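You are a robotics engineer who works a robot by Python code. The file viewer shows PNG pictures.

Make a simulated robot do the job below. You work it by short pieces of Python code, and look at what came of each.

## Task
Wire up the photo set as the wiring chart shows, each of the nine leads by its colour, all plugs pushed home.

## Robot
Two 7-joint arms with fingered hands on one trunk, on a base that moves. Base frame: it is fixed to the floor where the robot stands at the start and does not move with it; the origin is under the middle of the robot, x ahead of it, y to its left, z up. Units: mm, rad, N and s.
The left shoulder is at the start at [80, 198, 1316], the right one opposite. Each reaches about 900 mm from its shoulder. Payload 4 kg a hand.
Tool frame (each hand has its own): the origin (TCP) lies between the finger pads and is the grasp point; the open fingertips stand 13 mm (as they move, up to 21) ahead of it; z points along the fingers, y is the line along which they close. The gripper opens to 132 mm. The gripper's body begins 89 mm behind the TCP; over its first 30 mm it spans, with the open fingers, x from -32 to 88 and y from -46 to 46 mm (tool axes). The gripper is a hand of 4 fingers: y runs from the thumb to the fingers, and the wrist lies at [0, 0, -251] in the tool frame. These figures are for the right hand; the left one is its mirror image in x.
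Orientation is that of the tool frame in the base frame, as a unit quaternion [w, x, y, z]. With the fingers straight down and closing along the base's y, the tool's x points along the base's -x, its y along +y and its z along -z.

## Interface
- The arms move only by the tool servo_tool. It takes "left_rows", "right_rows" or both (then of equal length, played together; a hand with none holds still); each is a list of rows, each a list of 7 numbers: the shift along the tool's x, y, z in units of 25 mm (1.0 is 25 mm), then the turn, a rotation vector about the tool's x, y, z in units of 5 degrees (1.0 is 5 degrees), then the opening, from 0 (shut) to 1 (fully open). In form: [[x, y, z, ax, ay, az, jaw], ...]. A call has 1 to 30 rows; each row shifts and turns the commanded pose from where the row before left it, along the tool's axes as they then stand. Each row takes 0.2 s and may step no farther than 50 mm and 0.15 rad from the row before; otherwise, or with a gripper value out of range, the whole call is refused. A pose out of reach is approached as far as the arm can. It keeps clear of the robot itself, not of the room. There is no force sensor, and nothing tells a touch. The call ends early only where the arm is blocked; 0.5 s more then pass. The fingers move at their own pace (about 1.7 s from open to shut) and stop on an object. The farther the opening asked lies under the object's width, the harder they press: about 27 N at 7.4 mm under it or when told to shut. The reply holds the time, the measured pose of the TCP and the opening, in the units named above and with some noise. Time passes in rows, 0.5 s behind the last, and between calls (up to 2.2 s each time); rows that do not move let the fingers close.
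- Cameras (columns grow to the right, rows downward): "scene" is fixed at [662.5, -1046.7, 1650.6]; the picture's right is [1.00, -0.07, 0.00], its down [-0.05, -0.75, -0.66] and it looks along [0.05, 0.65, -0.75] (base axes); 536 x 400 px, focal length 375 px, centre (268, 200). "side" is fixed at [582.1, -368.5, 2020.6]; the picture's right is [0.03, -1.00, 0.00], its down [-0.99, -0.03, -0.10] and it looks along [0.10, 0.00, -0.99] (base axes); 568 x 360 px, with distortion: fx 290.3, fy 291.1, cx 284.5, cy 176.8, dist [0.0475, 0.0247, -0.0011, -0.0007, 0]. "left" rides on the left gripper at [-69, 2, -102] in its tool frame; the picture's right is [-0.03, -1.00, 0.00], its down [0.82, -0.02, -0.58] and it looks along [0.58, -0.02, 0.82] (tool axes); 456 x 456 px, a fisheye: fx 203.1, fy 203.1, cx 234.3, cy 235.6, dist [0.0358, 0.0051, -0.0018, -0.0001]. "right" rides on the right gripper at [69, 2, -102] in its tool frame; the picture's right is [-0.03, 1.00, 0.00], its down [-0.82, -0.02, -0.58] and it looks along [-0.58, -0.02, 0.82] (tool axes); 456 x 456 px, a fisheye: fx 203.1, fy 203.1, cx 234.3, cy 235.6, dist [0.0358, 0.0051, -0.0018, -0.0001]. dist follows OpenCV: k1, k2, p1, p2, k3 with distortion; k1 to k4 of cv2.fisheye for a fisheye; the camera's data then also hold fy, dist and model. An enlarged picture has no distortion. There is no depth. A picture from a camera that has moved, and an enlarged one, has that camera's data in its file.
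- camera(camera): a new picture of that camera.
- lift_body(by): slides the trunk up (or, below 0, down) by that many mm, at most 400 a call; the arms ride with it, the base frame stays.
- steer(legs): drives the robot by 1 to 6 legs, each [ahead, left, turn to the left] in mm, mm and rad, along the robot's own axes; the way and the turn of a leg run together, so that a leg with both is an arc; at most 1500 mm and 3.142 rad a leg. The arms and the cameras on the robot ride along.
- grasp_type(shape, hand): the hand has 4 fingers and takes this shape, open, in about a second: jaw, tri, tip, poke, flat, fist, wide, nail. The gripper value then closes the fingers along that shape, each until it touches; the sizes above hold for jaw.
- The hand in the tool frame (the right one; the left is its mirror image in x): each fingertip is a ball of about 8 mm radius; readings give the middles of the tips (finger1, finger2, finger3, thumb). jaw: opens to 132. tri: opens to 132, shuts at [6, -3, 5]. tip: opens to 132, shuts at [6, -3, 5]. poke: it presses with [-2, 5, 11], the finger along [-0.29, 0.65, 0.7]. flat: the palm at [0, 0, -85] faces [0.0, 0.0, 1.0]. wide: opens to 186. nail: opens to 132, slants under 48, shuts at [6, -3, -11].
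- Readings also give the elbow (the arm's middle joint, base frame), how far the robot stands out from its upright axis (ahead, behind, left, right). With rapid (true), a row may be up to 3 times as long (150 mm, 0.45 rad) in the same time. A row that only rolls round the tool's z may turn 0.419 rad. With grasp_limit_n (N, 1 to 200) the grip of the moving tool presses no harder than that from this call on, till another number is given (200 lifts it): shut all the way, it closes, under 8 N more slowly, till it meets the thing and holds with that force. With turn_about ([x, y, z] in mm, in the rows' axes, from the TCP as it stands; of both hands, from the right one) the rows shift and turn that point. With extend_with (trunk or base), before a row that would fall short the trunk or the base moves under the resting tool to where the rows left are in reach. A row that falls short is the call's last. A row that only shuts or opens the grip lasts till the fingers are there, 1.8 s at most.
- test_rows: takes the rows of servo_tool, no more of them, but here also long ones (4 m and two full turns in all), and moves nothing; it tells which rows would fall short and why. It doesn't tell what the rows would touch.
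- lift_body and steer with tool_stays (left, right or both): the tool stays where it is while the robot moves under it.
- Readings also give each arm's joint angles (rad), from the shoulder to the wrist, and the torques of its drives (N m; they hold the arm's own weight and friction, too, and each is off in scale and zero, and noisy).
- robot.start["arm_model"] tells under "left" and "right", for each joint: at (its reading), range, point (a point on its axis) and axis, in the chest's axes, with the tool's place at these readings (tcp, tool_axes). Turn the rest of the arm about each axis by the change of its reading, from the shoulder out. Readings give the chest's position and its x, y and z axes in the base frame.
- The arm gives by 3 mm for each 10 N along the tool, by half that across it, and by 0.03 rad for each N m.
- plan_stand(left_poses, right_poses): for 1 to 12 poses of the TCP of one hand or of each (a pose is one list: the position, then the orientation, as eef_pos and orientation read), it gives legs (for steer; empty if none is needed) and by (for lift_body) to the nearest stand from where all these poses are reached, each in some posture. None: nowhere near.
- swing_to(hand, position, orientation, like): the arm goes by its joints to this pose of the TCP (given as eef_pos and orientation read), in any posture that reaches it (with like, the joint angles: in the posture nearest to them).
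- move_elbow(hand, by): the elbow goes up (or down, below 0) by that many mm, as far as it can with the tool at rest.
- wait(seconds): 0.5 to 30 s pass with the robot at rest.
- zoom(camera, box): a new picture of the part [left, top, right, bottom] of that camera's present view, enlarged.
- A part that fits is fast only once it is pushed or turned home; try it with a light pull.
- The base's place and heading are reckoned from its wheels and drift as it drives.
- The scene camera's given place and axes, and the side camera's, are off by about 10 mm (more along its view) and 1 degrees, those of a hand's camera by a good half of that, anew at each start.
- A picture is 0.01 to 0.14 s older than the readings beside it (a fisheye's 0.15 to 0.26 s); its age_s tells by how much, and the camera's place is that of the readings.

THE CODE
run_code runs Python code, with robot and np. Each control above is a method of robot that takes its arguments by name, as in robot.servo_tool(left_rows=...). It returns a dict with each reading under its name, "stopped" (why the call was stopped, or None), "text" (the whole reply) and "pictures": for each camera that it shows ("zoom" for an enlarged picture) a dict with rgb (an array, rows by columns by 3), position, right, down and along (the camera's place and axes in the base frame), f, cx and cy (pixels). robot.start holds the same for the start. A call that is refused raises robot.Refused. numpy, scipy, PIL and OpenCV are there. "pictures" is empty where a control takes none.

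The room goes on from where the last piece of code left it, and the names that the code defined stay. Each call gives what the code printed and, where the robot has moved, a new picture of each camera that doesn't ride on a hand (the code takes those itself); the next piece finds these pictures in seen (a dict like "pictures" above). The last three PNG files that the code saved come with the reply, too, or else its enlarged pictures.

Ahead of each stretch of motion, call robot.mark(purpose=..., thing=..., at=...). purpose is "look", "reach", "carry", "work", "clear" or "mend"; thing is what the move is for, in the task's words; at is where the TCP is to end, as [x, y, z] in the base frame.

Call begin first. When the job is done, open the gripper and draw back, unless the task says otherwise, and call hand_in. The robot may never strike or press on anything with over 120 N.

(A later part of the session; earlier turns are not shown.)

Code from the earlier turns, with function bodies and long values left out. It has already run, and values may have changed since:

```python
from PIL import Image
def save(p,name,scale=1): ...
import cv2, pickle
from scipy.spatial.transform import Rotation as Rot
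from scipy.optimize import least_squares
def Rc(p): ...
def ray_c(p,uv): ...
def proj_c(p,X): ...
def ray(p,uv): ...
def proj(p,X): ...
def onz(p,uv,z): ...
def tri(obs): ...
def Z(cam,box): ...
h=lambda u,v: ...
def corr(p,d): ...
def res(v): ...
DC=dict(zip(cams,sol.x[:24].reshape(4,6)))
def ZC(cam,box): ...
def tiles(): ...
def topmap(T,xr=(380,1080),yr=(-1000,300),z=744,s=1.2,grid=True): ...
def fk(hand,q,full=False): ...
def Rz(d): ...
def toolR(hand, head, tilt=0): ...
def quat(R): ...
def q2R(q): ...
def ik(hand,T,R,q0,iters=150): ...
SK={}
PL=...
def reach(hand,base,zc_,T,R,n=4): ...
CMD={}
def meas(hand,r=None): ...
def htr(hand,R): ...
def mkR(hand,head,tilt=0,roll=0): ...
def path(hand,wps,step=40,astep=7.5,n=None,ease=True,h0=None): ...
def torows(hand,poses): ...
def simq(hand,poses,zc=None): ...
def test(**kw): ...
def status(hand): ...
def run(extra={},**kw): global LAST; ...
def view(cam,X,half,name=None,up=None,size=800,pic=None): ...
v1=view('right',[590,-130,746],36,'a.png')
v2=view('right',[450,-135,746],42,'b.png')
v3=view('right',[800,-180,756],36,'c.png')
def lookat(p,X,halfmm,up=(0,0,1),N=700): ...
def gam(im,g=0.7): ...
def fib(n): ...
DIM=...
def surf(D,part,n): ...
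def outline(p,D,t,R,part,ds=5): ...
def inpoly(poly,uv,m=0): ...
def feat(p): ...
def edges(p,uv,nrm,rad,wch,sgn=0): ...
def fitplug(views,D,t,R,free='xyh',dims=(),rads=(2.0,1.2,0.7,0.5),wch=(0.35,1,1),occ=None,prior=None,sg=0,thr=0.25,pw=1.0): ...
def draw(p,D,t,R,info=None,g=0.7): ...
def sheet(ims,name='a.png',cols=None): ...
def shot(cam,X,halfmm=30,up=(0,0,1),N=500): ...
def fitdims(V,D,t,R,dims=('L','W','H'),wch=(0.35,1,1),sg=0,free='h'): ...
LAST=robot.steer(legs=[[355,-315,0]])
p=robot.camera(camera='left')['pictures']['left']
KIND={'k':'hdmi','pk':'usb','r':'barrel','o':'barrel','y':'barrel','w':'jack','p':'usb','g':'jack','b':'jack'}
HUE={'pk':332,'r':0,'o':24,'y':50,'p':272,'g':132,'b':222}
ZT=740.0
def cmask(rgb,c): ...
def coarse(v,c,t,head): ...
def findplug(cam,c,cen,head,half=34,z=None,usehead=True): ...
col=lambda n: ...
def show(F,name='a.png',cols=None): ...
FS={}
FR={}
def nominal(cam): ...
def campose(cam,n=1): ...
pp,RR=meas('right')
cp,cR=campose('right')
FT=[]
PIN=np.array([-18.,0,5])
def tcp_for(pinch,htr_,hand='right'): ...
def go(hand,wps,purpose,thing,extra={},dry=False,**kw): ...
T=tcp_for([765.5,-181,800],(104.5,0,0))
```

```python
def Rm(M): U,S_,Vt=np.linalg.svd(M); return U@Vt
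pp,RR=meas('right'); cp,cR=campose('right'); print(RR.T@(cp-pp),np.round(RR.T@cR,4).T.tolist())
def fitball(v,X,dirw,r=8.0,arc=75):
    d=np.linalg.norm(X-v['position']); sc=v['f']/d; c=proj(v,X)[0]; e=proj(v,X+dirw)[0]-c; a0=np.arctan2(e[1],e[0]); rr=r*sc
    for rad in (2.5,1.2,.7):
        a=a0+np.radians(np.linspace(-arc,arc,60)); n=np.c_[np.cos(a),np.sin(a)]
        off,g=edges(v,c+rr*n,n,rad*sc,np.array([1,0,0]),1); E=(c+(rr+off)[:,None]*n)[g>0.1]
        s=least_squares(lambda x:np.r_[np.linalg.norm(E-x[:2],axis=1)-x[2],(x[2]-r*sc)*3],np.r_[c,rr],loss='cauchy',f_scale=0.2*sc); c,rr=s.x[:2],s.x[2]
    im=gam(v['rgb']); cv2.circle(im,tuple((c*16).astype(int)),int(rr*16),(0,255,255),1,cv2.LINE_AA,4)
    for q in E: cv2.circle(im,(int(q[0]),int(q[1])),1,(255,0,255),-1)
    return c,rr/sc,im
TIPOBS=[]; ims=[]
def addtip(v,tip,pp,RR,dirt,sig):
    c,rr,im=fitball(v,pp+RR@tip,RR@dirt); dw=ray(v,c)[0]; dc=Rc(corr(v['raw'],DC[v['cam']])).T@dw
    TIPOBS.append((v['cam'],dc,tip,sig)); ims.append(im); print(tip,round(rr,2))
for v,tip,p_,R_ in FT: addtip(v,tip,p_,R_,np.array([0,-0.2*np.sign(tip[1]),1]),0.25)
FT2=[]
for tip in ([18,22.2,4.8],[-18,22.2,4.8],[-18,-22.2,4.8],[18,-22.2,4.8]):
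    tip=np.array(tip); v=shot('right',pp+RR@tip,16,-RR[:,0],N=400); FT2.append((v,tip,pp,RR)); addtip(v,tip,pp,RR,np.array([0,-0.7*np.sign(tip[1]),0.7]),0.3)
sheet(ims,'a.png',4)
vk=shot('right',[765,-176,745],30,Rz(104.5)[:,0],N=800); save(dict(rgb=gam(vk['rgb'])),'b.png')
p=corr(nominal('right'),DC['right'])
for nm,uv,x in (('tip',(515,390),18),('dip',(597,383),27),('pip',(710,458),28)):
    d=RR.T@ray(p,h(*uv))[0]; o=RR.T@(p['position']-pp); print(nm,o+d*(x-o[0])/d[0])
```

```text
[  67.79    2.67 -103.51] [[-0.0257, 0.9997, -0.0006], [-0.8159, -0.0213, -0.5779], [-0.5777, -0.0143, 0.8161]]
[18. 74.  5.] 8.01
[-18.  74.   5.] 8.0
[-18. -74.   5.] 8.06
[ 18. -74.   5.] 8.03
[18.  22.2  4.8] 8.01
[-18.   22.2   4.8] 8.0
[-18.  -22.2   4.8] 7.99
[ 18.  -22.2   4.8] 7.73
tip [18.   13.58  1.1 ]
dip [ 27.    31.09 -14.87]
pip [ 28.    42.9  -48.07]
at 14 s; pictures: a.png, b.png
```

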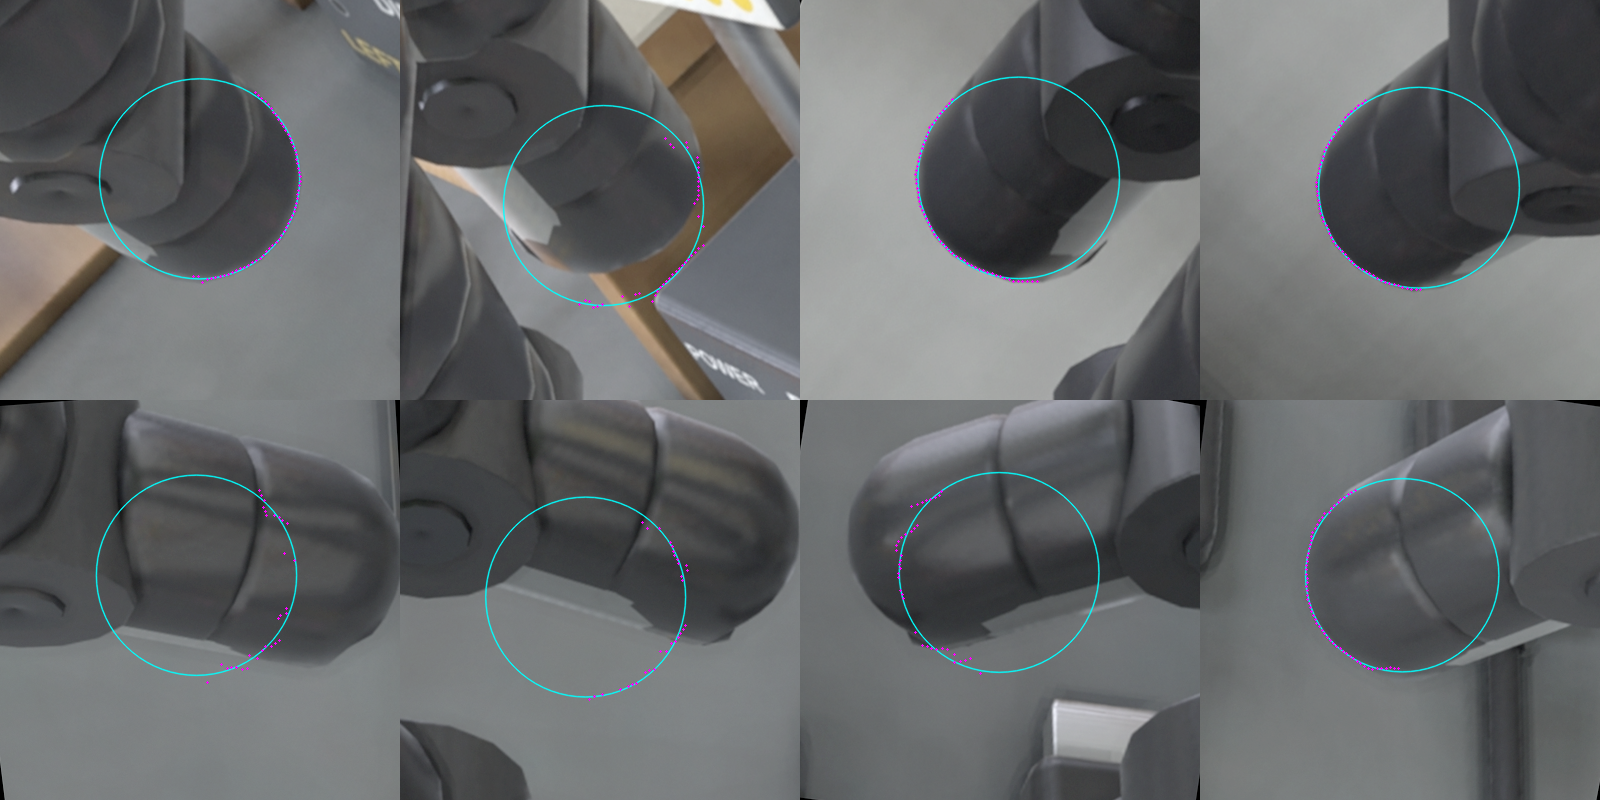

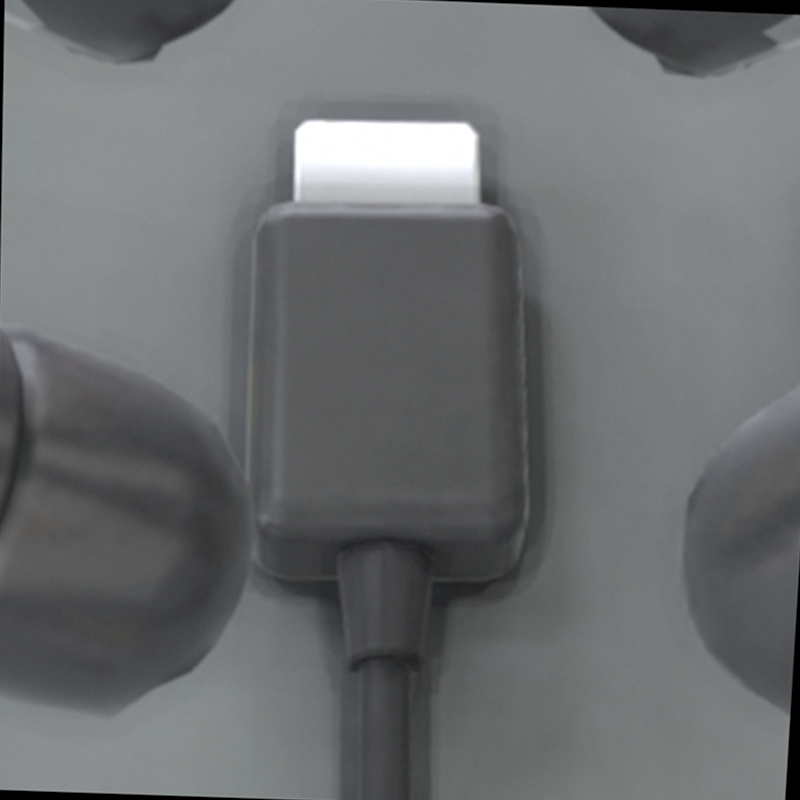

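```python
LAST=robot.wait(seconds=0.5); status('right'); print(LAST['right_fingertips'])
pp,RR=meas('right'); cp,cR=campose('right'); print(RR.T@(cp-pp))
save(nominal('right'),'a.png',2)
```

```text
right t 14.3 pos [ 768.7 -197.4  804.4] htr [104.54  -0.     0.  ] cmd-meas [ 1.31 -1.03  0.6 ] gap 34.1 q [-0.731, 0.138, 0.421, 1.229, 2.342, 2.236, -0.307] chest [354.6, -303.6, 1315.0]
[[17.7, 23.9, 4.9], [-17.5, 23.5, 4.8], [-17.8, -24.2, 5.2], [18.3, -25.4, 4.5]]
[  67.8    2.3 -102.2]
at 14 s; pictures: scene, side, a.png
```

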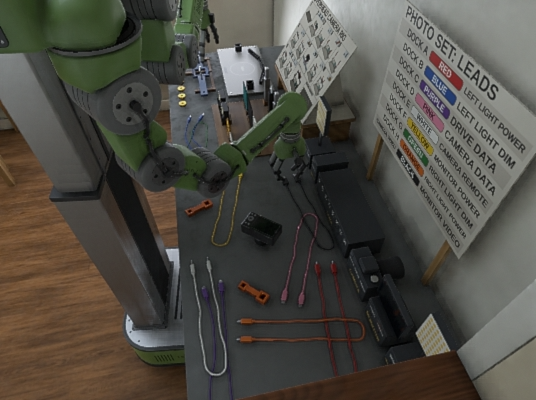

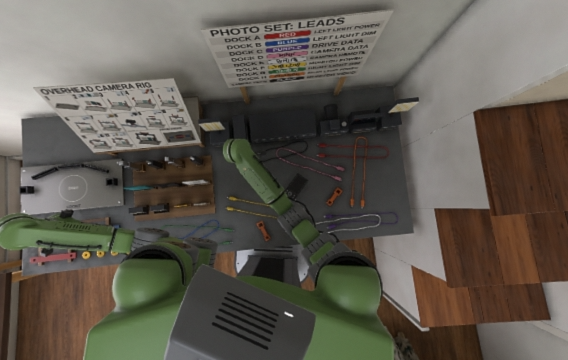

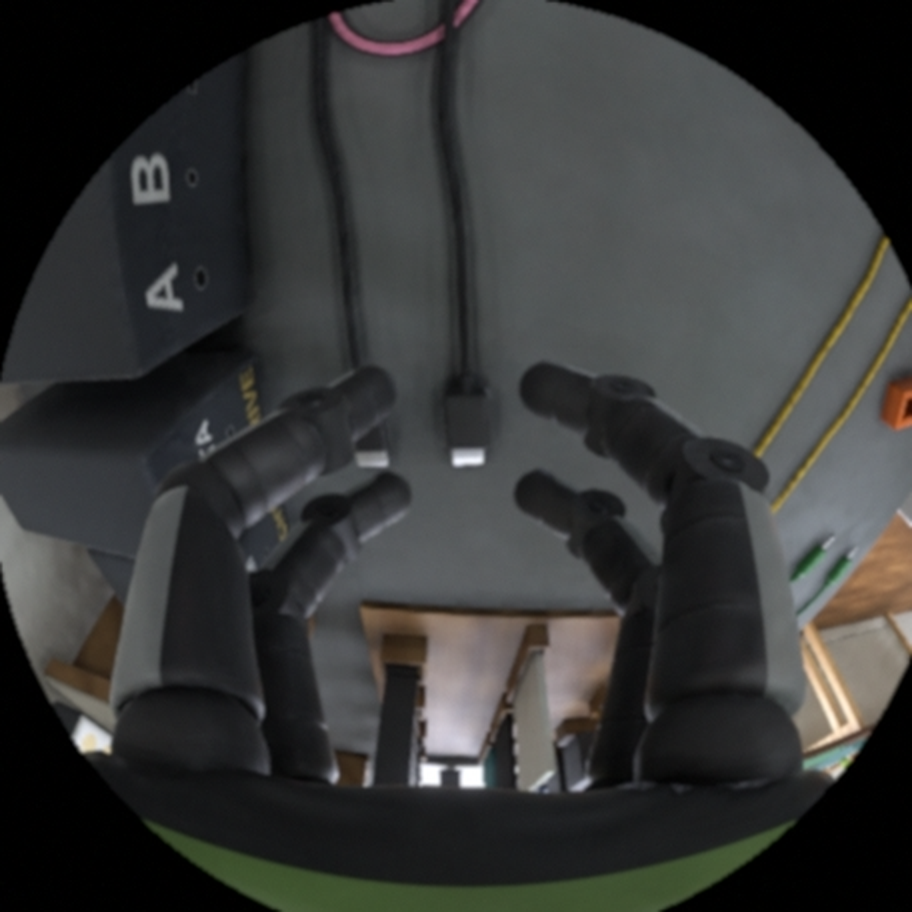

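```python
TIPOBS=[TIPOBS[i] for i in (0,2,3)]; ims=[]
for tip in ([18,24.1,5],[-18,24.1,5],[-18,-24.5,5],[18,-24.9,5]):
    tip=np.array(tip); v=shot('right',pp+RR@tip,16,-RR[:,0],N=400); addtip(v,tip,pp,RR,np.array([0,-0.7*np.sign(tip[1]),0.7]),0.3)
sheet(ims,'a.png',4)
MNT={'right':(np.array([69.,2,-102]),Rm(np.array([[-0.0257,0.9997,-0.001],[-0.8159,-0.0215,-0.5778],[-0.5777,-0.014,0.8161]]).T))}
print(RR.T@cR)
def tipres(d,cam):
    m,M=MNT[cam]; o=m+M@d[:3]; M2=M@Rot.from_rotvec(d[3:]).as_matrix(); out=[]
    for c,dc,tip,sig in TIPOBS:
        if c==cam: out+=list(np.cross(M2.T@(tip-o),dc)/sig)
    return np.r_[out,d[:3]/np.array([3.5,3.5,5]),d[3:]/0.007]
s=least_squares(tipres,np.zeros(6),args=('right',),x_scale=[1,1,1,.01,.01,.01]); print(s.x[:3],np.degrees(s.x[3:]),s.fun); sd=np.sqrt(np.diag(np.linalg.inv(s.jac.T@s.jac))); print(sd[:3],np.degrees(sd[3:]))
print('old',DC['right'][:3],np.degrees(DC['right'][3:]))
DCtip=s.x
```

```text
[18.  24.1  5. ] 7.99
[-18.   24.1   5. ] 8.03
[-18.  -24.5   5. ] 7.98
[ 18.  -24.9   5. ] 7.42
[[-0.03 -0.82 -0.58]
 [ 1.   -0.02 -0.02]
 [ 0.   -0.58  0.82]]
[1.3  2.46 7.3 ] [ 0.35  0.15 -0.15] [ 0.16 -0.41 -0.19 -0.51  1.11 -0.37  0.81 -0.87  0.4   0.22 -0.39 -0.12 -1.25 -0.09  0.22 -0.82 -0.3  -0.15  1.29  0.75  0.47  0.37  0.7   1.46  0.86  0.38
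 -0.37]
[0.62 0.67 0.27] [0.32 0.24 0.11]
old [-0.09  1.75  5.09] [-0.23 -0.13 -0.1 ]
at 14 s; pictures: a.png
```

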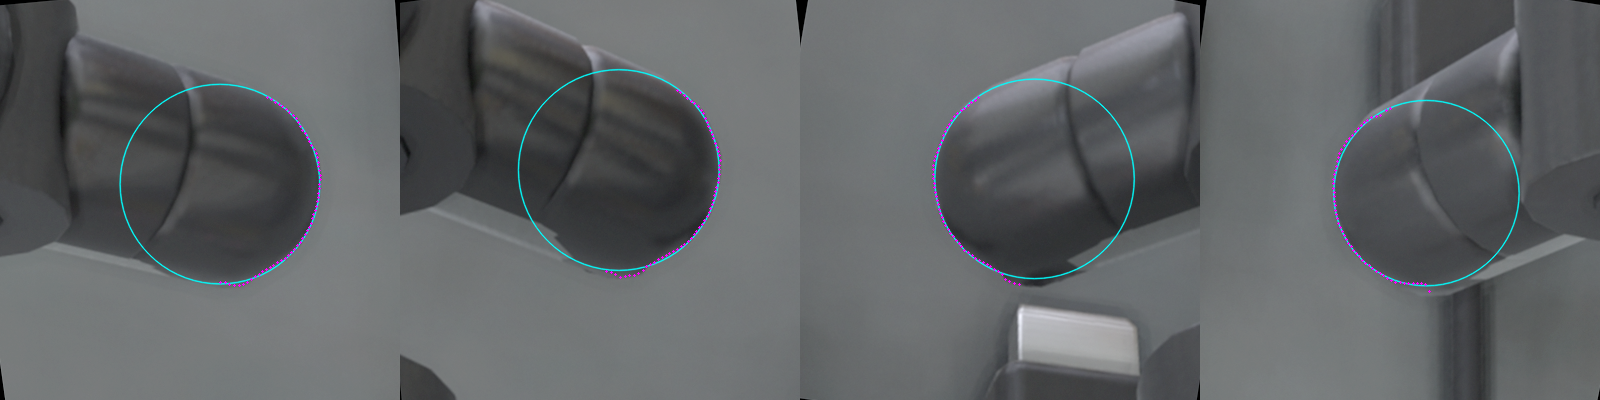

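```python
DCold=dict(DC); DC['right']=DCtip.copy()
vk=shot('right',[765,-176,745],24,Rz(104.5)[:,0],N=720)
vk0=lookat(corr(FR['k2']['v']['raw'],DC['right']),[765,-172,745],24,Rz(104.5)[:,0],720)
def ticks(im,step=50):
    im=im.copy()
    for k in range(step,im.shape[1],step):
        im[:6,k]=(0,255,255); im[::step,k]=(0,255,255)
        if k%100==0: cv2.putText(im,str(k),(k-12,18),0,0.4,(0,255,255),1)
    for k in range(step,im.shape[0],step):
        im[k,:6]=(0,255,255)
        if k%100==0: cv2.putText(im,str(k),(8,k+4),0,0.4,(0,255,255),1)
    return im
sheet([ticks(gam(vk['rgb'],0.8)),ticks(gam(vk0['rgb'],0.8))],'a.png')
```

```text
at 14 s; pictures: a.png
```

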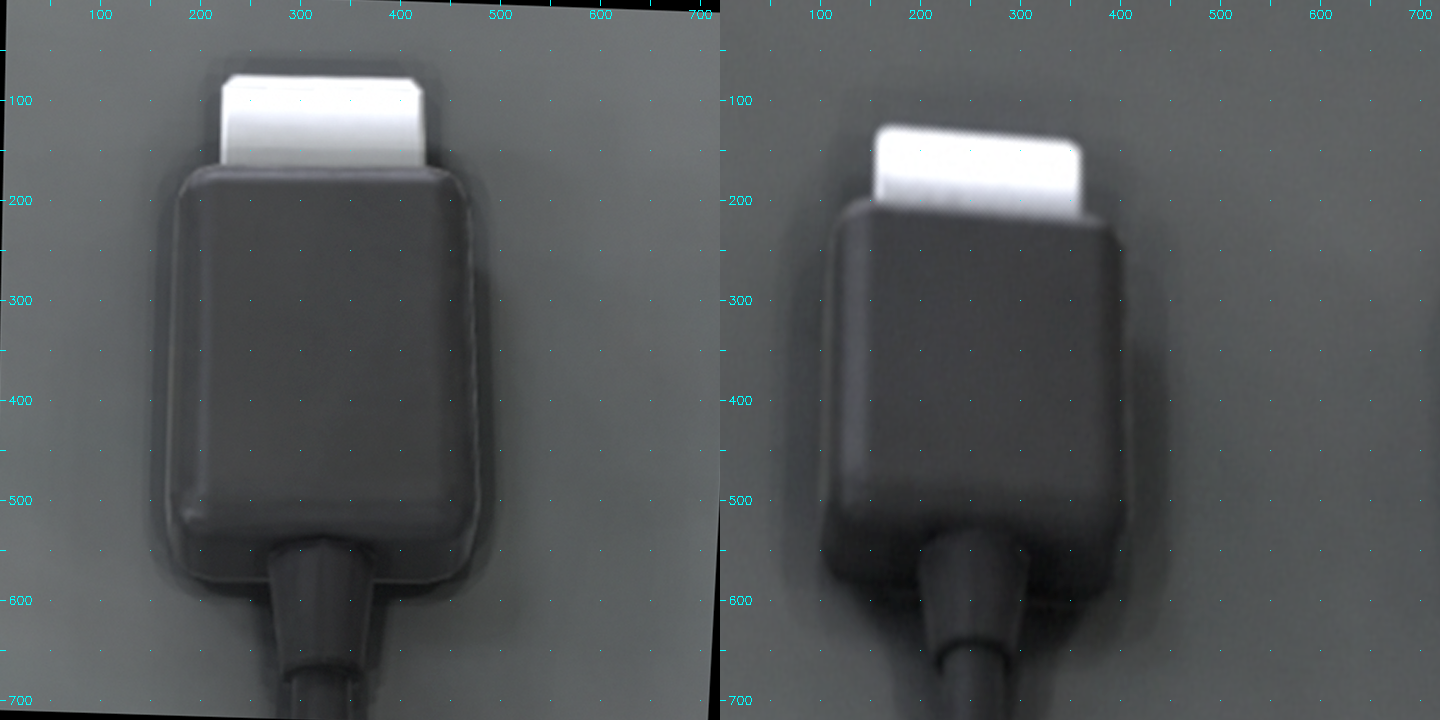

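```python
X1=tri([(vk,(321,77)),(vk0,(260,133))]); print(X1)
DIM['hdmi'].update(a=13.9,b=4.45,W=20,H=11,rp=0.9)
t0=onz(vk,(321,77),747)[0]-Rz(104.5)@[9,0,1.5]
t,R,D,inf=fitplug([vk],DIM['hdmi'],t0,Rz(104.5),'xyh',('L','W'),rads=(1,.7,.5),wch=(1,0,0),thr=0.15); print(t,np.degrees(np.arctan2(R[1,0],R[0,0])),D,inf['rms'])
ims=[draw(vk,D,t,R,inf)]
# face rectification and socket finder
HEAD=8.05
def faceaxes(head=None): M=Rz(HEAD if head is None else head); return M[:,0],M[:,1],M[:,2]
def rect(p,X,wv,wz,s=20,head=None):
    u,v,w=faceaxes(head); a=np.arange(-wv*s,wv*s+1)/s; b=np.arange(-wz*s,wz*s+1)/s
    W=X-a[None,:,None]*v-b[:,None,None]*w; uv=proj(p,W.reshape(-1,3)).reshape(len(b),len(a),2).astype(np.float32)
    return cv2.remap(p['rgb'],uv[...,0],uv[...,1],cv2.INTER_CUBIC)
for n in 'AB':
    v=shot('right',SK[n]+[3,6,3],16); ims.append(gam(rect(corr(v['raw'],DC['right']),SK[n]+[3,6,3],9,9,s=20),0.5))
sheet(ims,'a.png')
v3c=corr(v3,DC['right']); sheet([ticks(gam(rect(v3c,SK[n]+[0,0,3],9,9,s=25),0.5)) for n in ('A','drive','l_dim')],'b.png')
```

```text
(array([ 754.79, -153.3 ,  743.09]), [1.6364354691201415, 1.6364354691200087])
[ 759.41 -164.9   745.5 ] 104.87293028582147 {'L': np.float64(28.086598717860436), 'W': np.float64(19.980459073129897), 'H': 11, 'r': 2.5, 'l': 9, 'a': 13.9, 'b': 4.45, 'rp': 0.9, 'rnd': 0} 0.08317825238724537
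at 14 s; pictures: b.png
```

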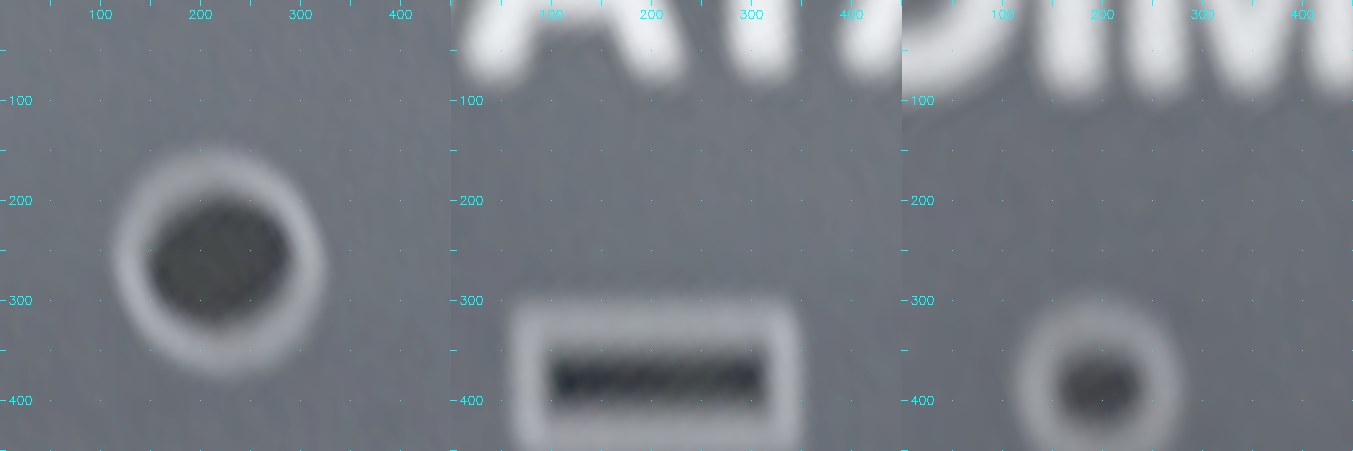

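```python
MNT['right']=(np.array([68.7,2.2,-102.2]),MNT['right'][1])
def toolpose(p):
    """tool pose that goes with a picture's nominal camera data"""
    m,M=MNT[p['cam']]; R=Rc(p)@M.T; return np.array(p['position'])-R@m,R
def nowpose(hand):
    p=nominal(hand); p['cam']=hand; return toolpose(p)
def settle(s=0.5):
    global LAST
    LAST=robot.wait(seconds=s)
def aim(hand,T,htr_,now=None):
    """commanded pose that brings the tool, as its camera now tells it, to T, htr"""
    p,R=now or nowpose(hand); a=htr(hand,R); c=htr(hand,CMD[hand][1]); d=(c-a+180)%360-180
    return np.array(T)+(CMD[hand][0]-p),np.array(htr_)+d*0.5
K2=dict(t=t,R=R,head=104.8)
T,A_=aim('right',tcp_for(np.r_[(t+R@[-17,0,0])[:2],ZT+8],(104.8,0,0)),(104.8,0,0)); print(T,A_)
print(LAST['right_joint torques'])
go('right',[(T+[0,0,12],A_,0.25),(T,A_,0.25)],'reach','black lead plug',step=20)
settle(); status('right'); print(LAST['right_joint torques'],LAST['right_fingertips'],nowpose('right')[0])
vk=shot('right',t+R@[-12,0,0],30,R[:,0],N=720)
t1,R1,D,inf=fitplug([vk],DIM['hdmi'],t,R,'xyzh',rads=(2,1,.7,.5),wch=(1,0,0),thr=0.15); print(t1,inf['sd'],inf['rms'])
sheet([draw(vk,D,t1,R1,inf),gam(shot('scene',t,45,N=720)['rgb'])],'c.png')
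```

```text
[ 769.72 -200.72  753.57] [104.79  -0.01   0.08]
[-1.08, 11.66, 10.51, 4.68, -0.09, 0.25, -0.1]
right t 15.7 pos [ 771.1 -199.5  753.5] htr [105.11  -0.16   0.02] cmd-meas [-1.38 -1.22  0.07] gap 34.1 q [-0.726, 0.194, 0.297, 1.155, 2.47, 2.016, -0.195] chest [354.4, -303.8, 1315.1]
right t 16.2 pos [ 770.9 -199.5  753.8] htr [105.11  -0.16   0.02] cmd-meas [-1.18 -1.22 -0.23] gap 33.6 q [-0.726, 0.192, 0.297, 1.157, 2.47, 2.018, -0.195] chest [354.3, -303.9, 1315.1]
[-0.69, 10.8, 8.95, 4.16, 0.13, 0.41, -0.04] [[17.7, 23.9, 4.9], [-17.5, 23.5, 4.8], [-17.8, -24.2, 5.2], [18.3, -25.4, 4.5]] [ 772.13 -197.97  753.24]
[ 760.31 -164.1   744.56] [0.2  0.05 0.23 0.18] 0.08940187209569465
at 16 s; pictures: scene, side, c.png
```

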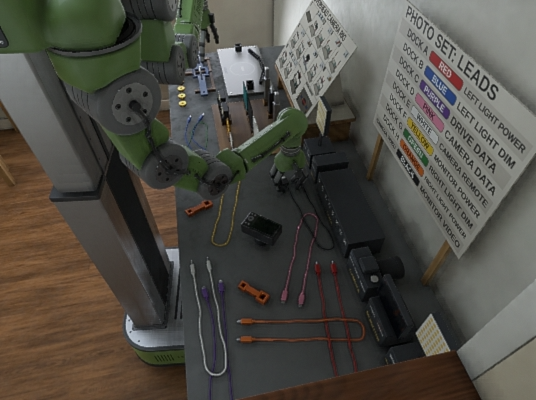

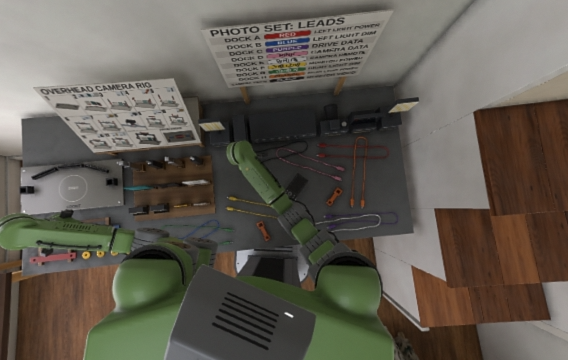

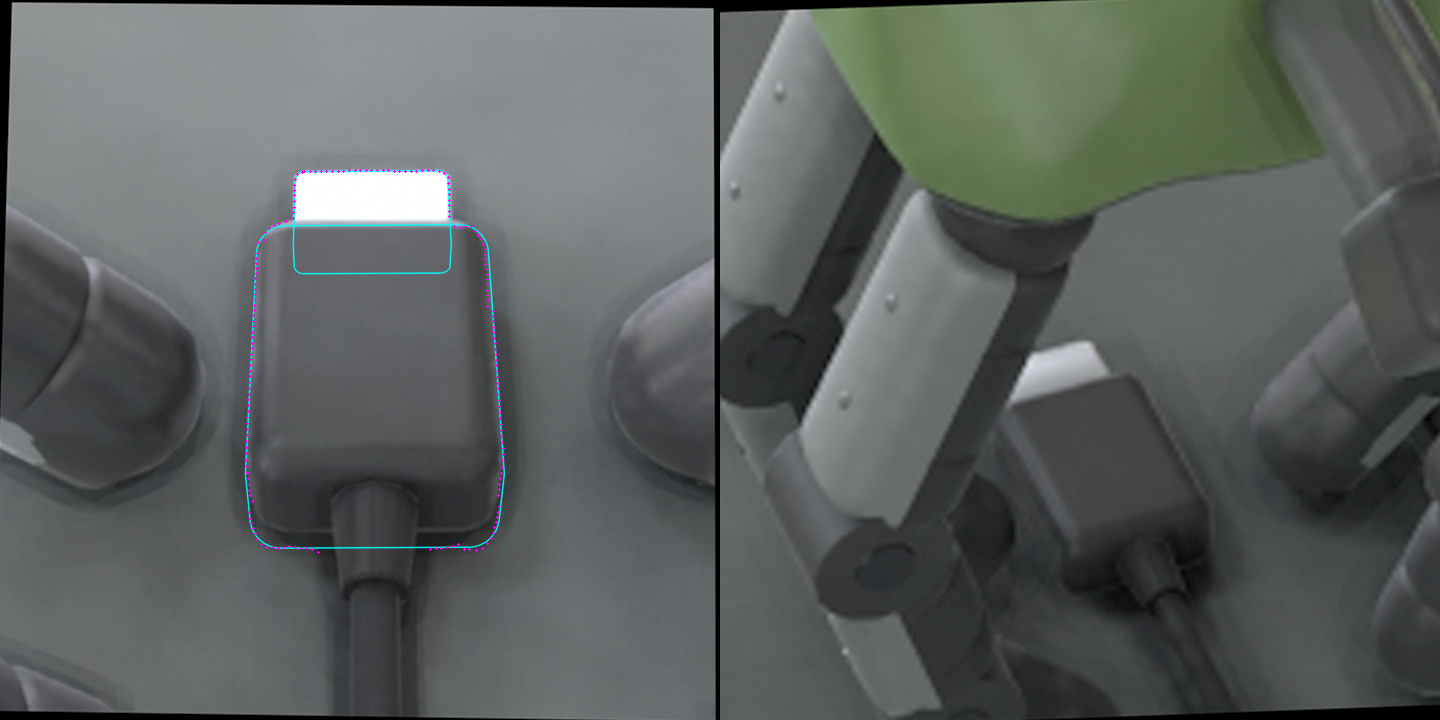

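```python
def intool(hand,t,R,now=None):
    p,Q=now or nowpose(hand); return Q.T@(t-p),Q.T@R
def ptr(R):
    a=Rot.from_matrix(R).as_euler('ZYX',degrees=True); return np.array([a[0],-a[1],a[2]])
def hold(hand,jaw,n=1,extra={}):
    p,R,_=CMD[hand]; return run(extra,**{hand:[(p,R,jaw)]*n})
T,A_=aim('right',tcp_for(np.r_[(t1+R1@[-17,0,0])[:2],t1[2]-5.5+8.3],(104.8,0,0)),(104.8,0,0)); print(T-CMD['right'][0])
robot.mark(purpose='reach',thing='black lead plug',at=[float(x) for x in T])
R_=mkR('right',*A_)
run(right=[(T,R_,0.25),(T,R_,0.09),(T,R_,0.09)]); status('right'); print(LAST['right_fingertips'])
robot.mark(purpose='carry',thing='black lead plug',at=[float(x) for x in T+[0,0,30]])
run(right=[(T+[0,0,z],R_,0.09) for z in (6,16,30)]); settle(); status('right'); print(LAST['right_fingertips'])
p_,Q_=nowpose('right'); t0=p_+Q_@[-35,0,7.5]
vk=shot('right',t0+R1@[-12,0,0],30,R1[:,0],N=720)
sheet([draw(vk,DIM['hdmi'],t0,R1),gam(shot('scene',t0+[3,-20,0],55,N=720)['rgb'])],'b.png')
```

```text
[-2.8   0.05 -0.89]
right t 17.6 pos [ 768.3 -198.2  753.1] htr [104.54   0.14  -0.18] cmd-meas [-1.38 -2.46 -0.41] gap 11.6 q [-0.73, 0.187, 0.298, 1.162, 2.473, 2.016, -0.18] chest [355.5, -304.7, 1316.1]
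[[18.5, 10.7, 4.6], [-17.8, 16.1, 4.9], [-18.3, -16.3, 5.2], [18.7, -13.0, 5.0]]
right t 19.3 pos [ 768.1 -197.9  782.6] htr [104.54  -0.09  -0.07] cmd-meas [-1.18 -2.76  0.09] gap 11.8 q [-0.731, 0.154, 0.37, 1.206, 2.396, 2.147, -0.255] chest [356.6, -304.5, 1314.2]
[[18.0, 13.8, 5.2], [-18.0, 15.7, 6.2], [-18.3, -15.8, 6.2], [18.4, -14.3, 5.0]]
at 19 s; pictures: scene, side, b.png
```

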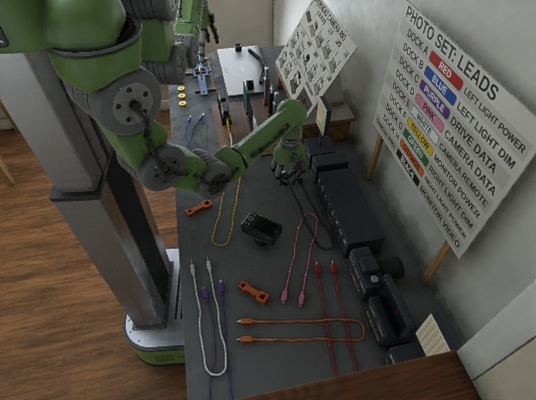

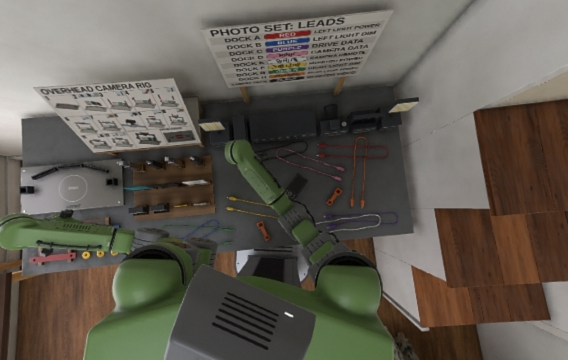

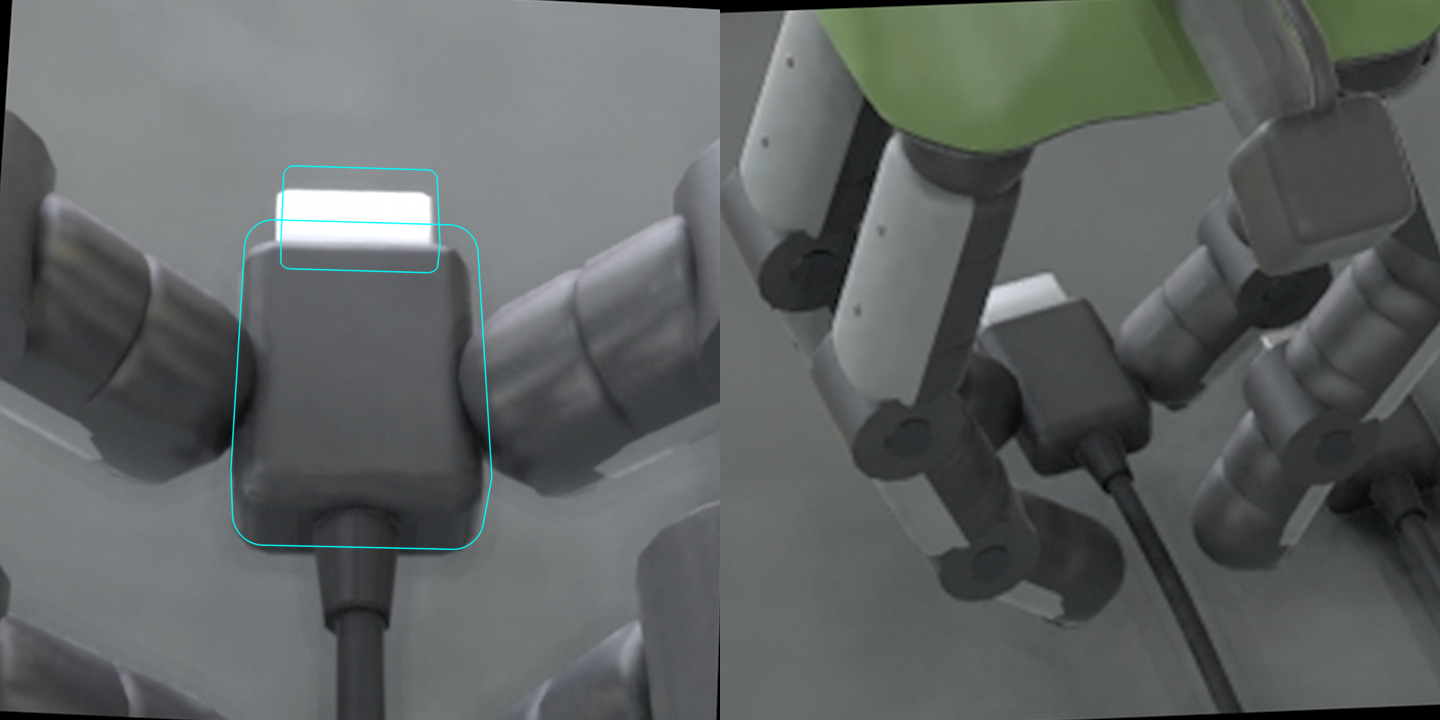

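```python
def mkocc(hand,now=None,tips=None):
    p_,Q_=now or nowpose(hand); tips=np.array(tips if tips is not None else LAST[hand+'_fingertips'],float)
    def occ(p,W,uv):
        out=np.zeros(len(uv),bool)
        for tp in tips:
            for k in (0,6,12,20):
                c=p_+Q_@(tp+k*np.array([0,0.7*np.sign(tp[1]),-0.7])); sc=p['f']/np.linalg.norm(c-p['position'])
                out|=np.linalg.norm(uv-proj(p,c)[0],axis=1)<9.3*sc
        return out
    return occ
def fitkw(c): return dict(wch=(1,0,0),thr=0.15) if c=='k' else dict(wch=(1,.3,.3),sg=-1) if c=='w' else dict(wch=(.5,1,1))
def RT0(hand): return np.diag([-1.,1,-1]) if hand=='right' else np.diag([1.,-1,-1])
def inhand(hand,c,tt=None,Rt=None,free='xyzhp',rads=(2.5,1.5,1,.6,.5),prior=(5,5,1.5,5,5,8),N=640):
    now=nowpose(hand); p_,Q_=now; D=DIM[KIND[c]]; s=1 if hand=='right' else -1
    tt=np.array([-35.*s,0,13.3-D['H']/2]) if tt is None else tt; Rt=RT0(hand) if Rt is None else Rt
    t0,R0=p_+Q_@tt,Q_@Rt
    v=shot(hand,t0+R0@[-8,0,0],27,R0[:,0],N=N)
    t,R,D,inf=fitplug([v],D,t0,R0,free,rads=rads,occ=mkocc(hand,now),prior=prior,**fitkw(c))
    tt,Rt=intool(hand,t,R,now); print('in hand',tt,'hpr',ptr(RT0(hand)@Rt),'sd',inf['sd'],'rms',round(inf['rms'],3),inf['n'])
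    return dict(v=v,t=t,R=R,D=D,inf=inf,tt=tt,Rt=Rt,now=now)
IH=inhand('right','k',np.array([-32.5,0.5,7.8])); show([IH],'a.png')
J=0.09
W=[(tcp_for([765,-250,900],(85,0,0)),(85,3),J),(tcp_for([770,-520,965],(45,8,0)),(45,8),J),(tcp_for([775,-780,965],(12,8,0)),(12,8),J)]
go('right',W,'carry','black lead plug'); settle()
def table(xr=(480,1000),yr=(-920,0),name='b.png',s=1.5):
    T=[]
    for x0 in (195,265,330):
        for y0 in (100,145,190): T.append(ZC('side',[x0,y0,x0+85,y0+54]))
    Image.fromarray(topmap(T,xr,yr,744,s)).save(name)
table(); save(dict(rgb=gam(Z('scene',[215,150,435,400])['rgb'])),'c.png',2)
```

```text
in hand [-36.87   0.29  12.2 ] hpr [ 0.98 -1.66  0.  ] sd [0.35 0.07 0.37 0.23 0.49] rms 0.116 131
right hand would fall short: row 11, 12, 13, 14, 15, 16, 17, 18, 19 (row 11: the arm would meet the robot's body; short by 5.0 mm and 0.017 rad; another posture of the arm reaches the last pose; with extend_with the robot looks for a place from which the rows are in reach)
right fingertips at the last pose, as now bent (base frame): [[738.0, -772.0, 960.0], [773.0, -763.0, 964.0], [779.0, -794.0, 964.0], [744.0, -799.0, 960.0]]
[[-0.71  0.11  0.42  1.26  2.35  2.24 -0.29  0.  ]
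 [-0.59 -0.13  0.81  1.39  2.    2.74 -0.5   0.05]
 [-0.33 -0.52  1.23  1.41  1.97  2.82 -0.5   0.11]
 [ 0.03 -0.72  1.4   1.45  2.01  2.82 -0.56  0.02]
 [ 0.38 -0.68  1.43  1.38  2.03  2.81 -0.63  0.02]
 [ 0.66 -0.45  1.36  1.21  2.06  2.78 -0.62  0.02]
 [ 0.81 -0.2   1.21  1.09  2.09  2.74 -0.55  0.3 ]]
at 20 s; pictures: scene, side, a.png, b.png, c.png
```

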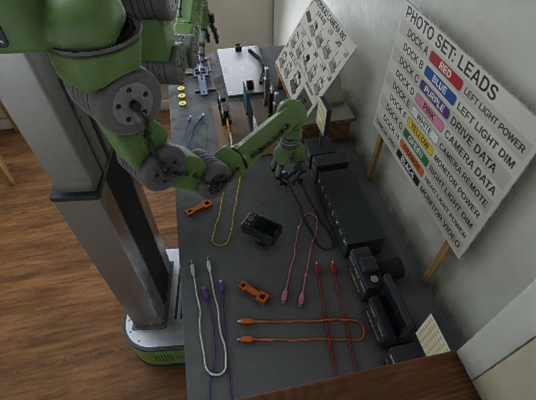

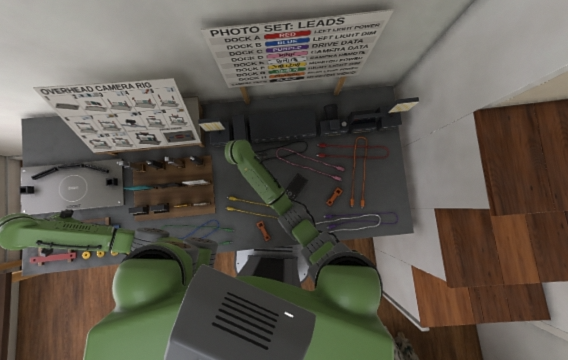

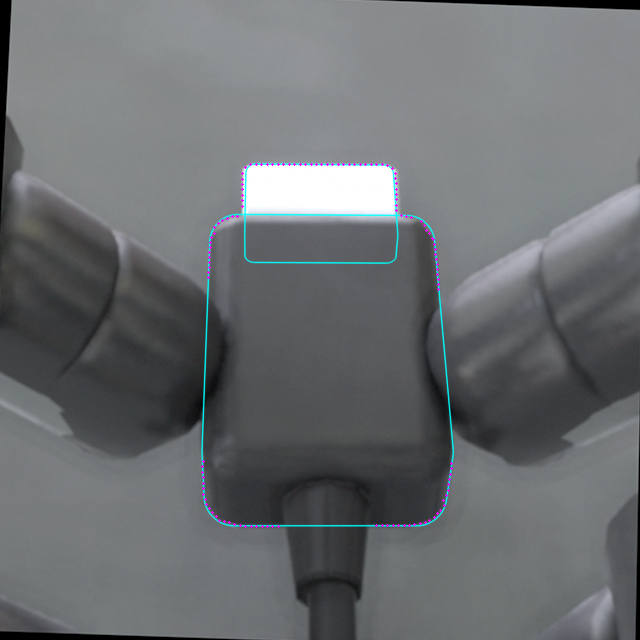

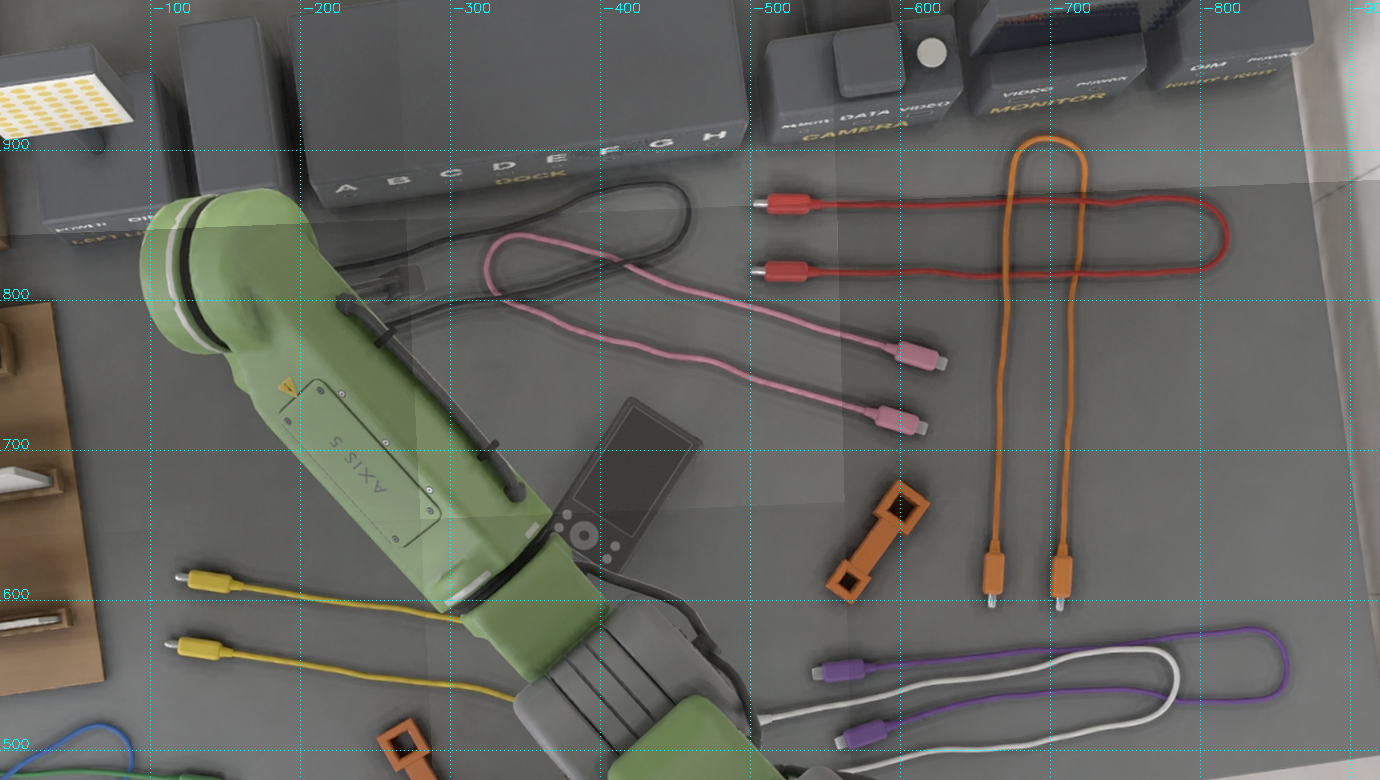

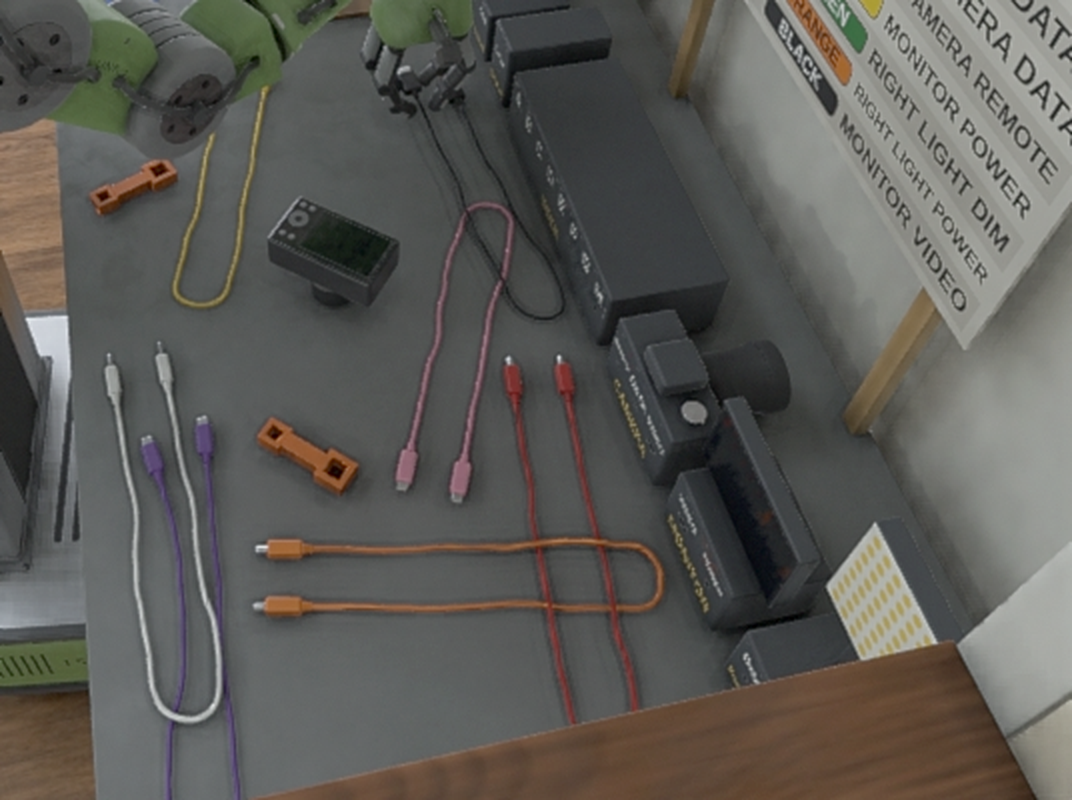

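```python
W=[(tcp_for([795,-255,895],(85,0,0)),(85,3),J),(tcp_for([850,-520,960],(45,8,0)),(45,8),J),(tcp_for([780,-785,960],(12,6,0)),(12,6),J)]
def look():
    table(); save(dict(rgb=gam(Z('scene',[215,150,435,400])['rgb'])),'c.png',2)
if go('right',W,'carry','black lead plug'):
    settle(); look(); save(nominal('right'),'a.png',2)
```

```text
right t 24.1 pos [ 762.1 -788.5  963.8] htr [11.84  6.12  0.06] cmd-meas [-0.12 -0.33 -0.71] gap 11.0 q [0.787, -0.133, 1.117, 1.133, 1.957, 2.852, -0.648] chest [356.7, -306.9, 1315.3]
at 26 s; pictures: scene, side, b.png, c.png, a.png
```

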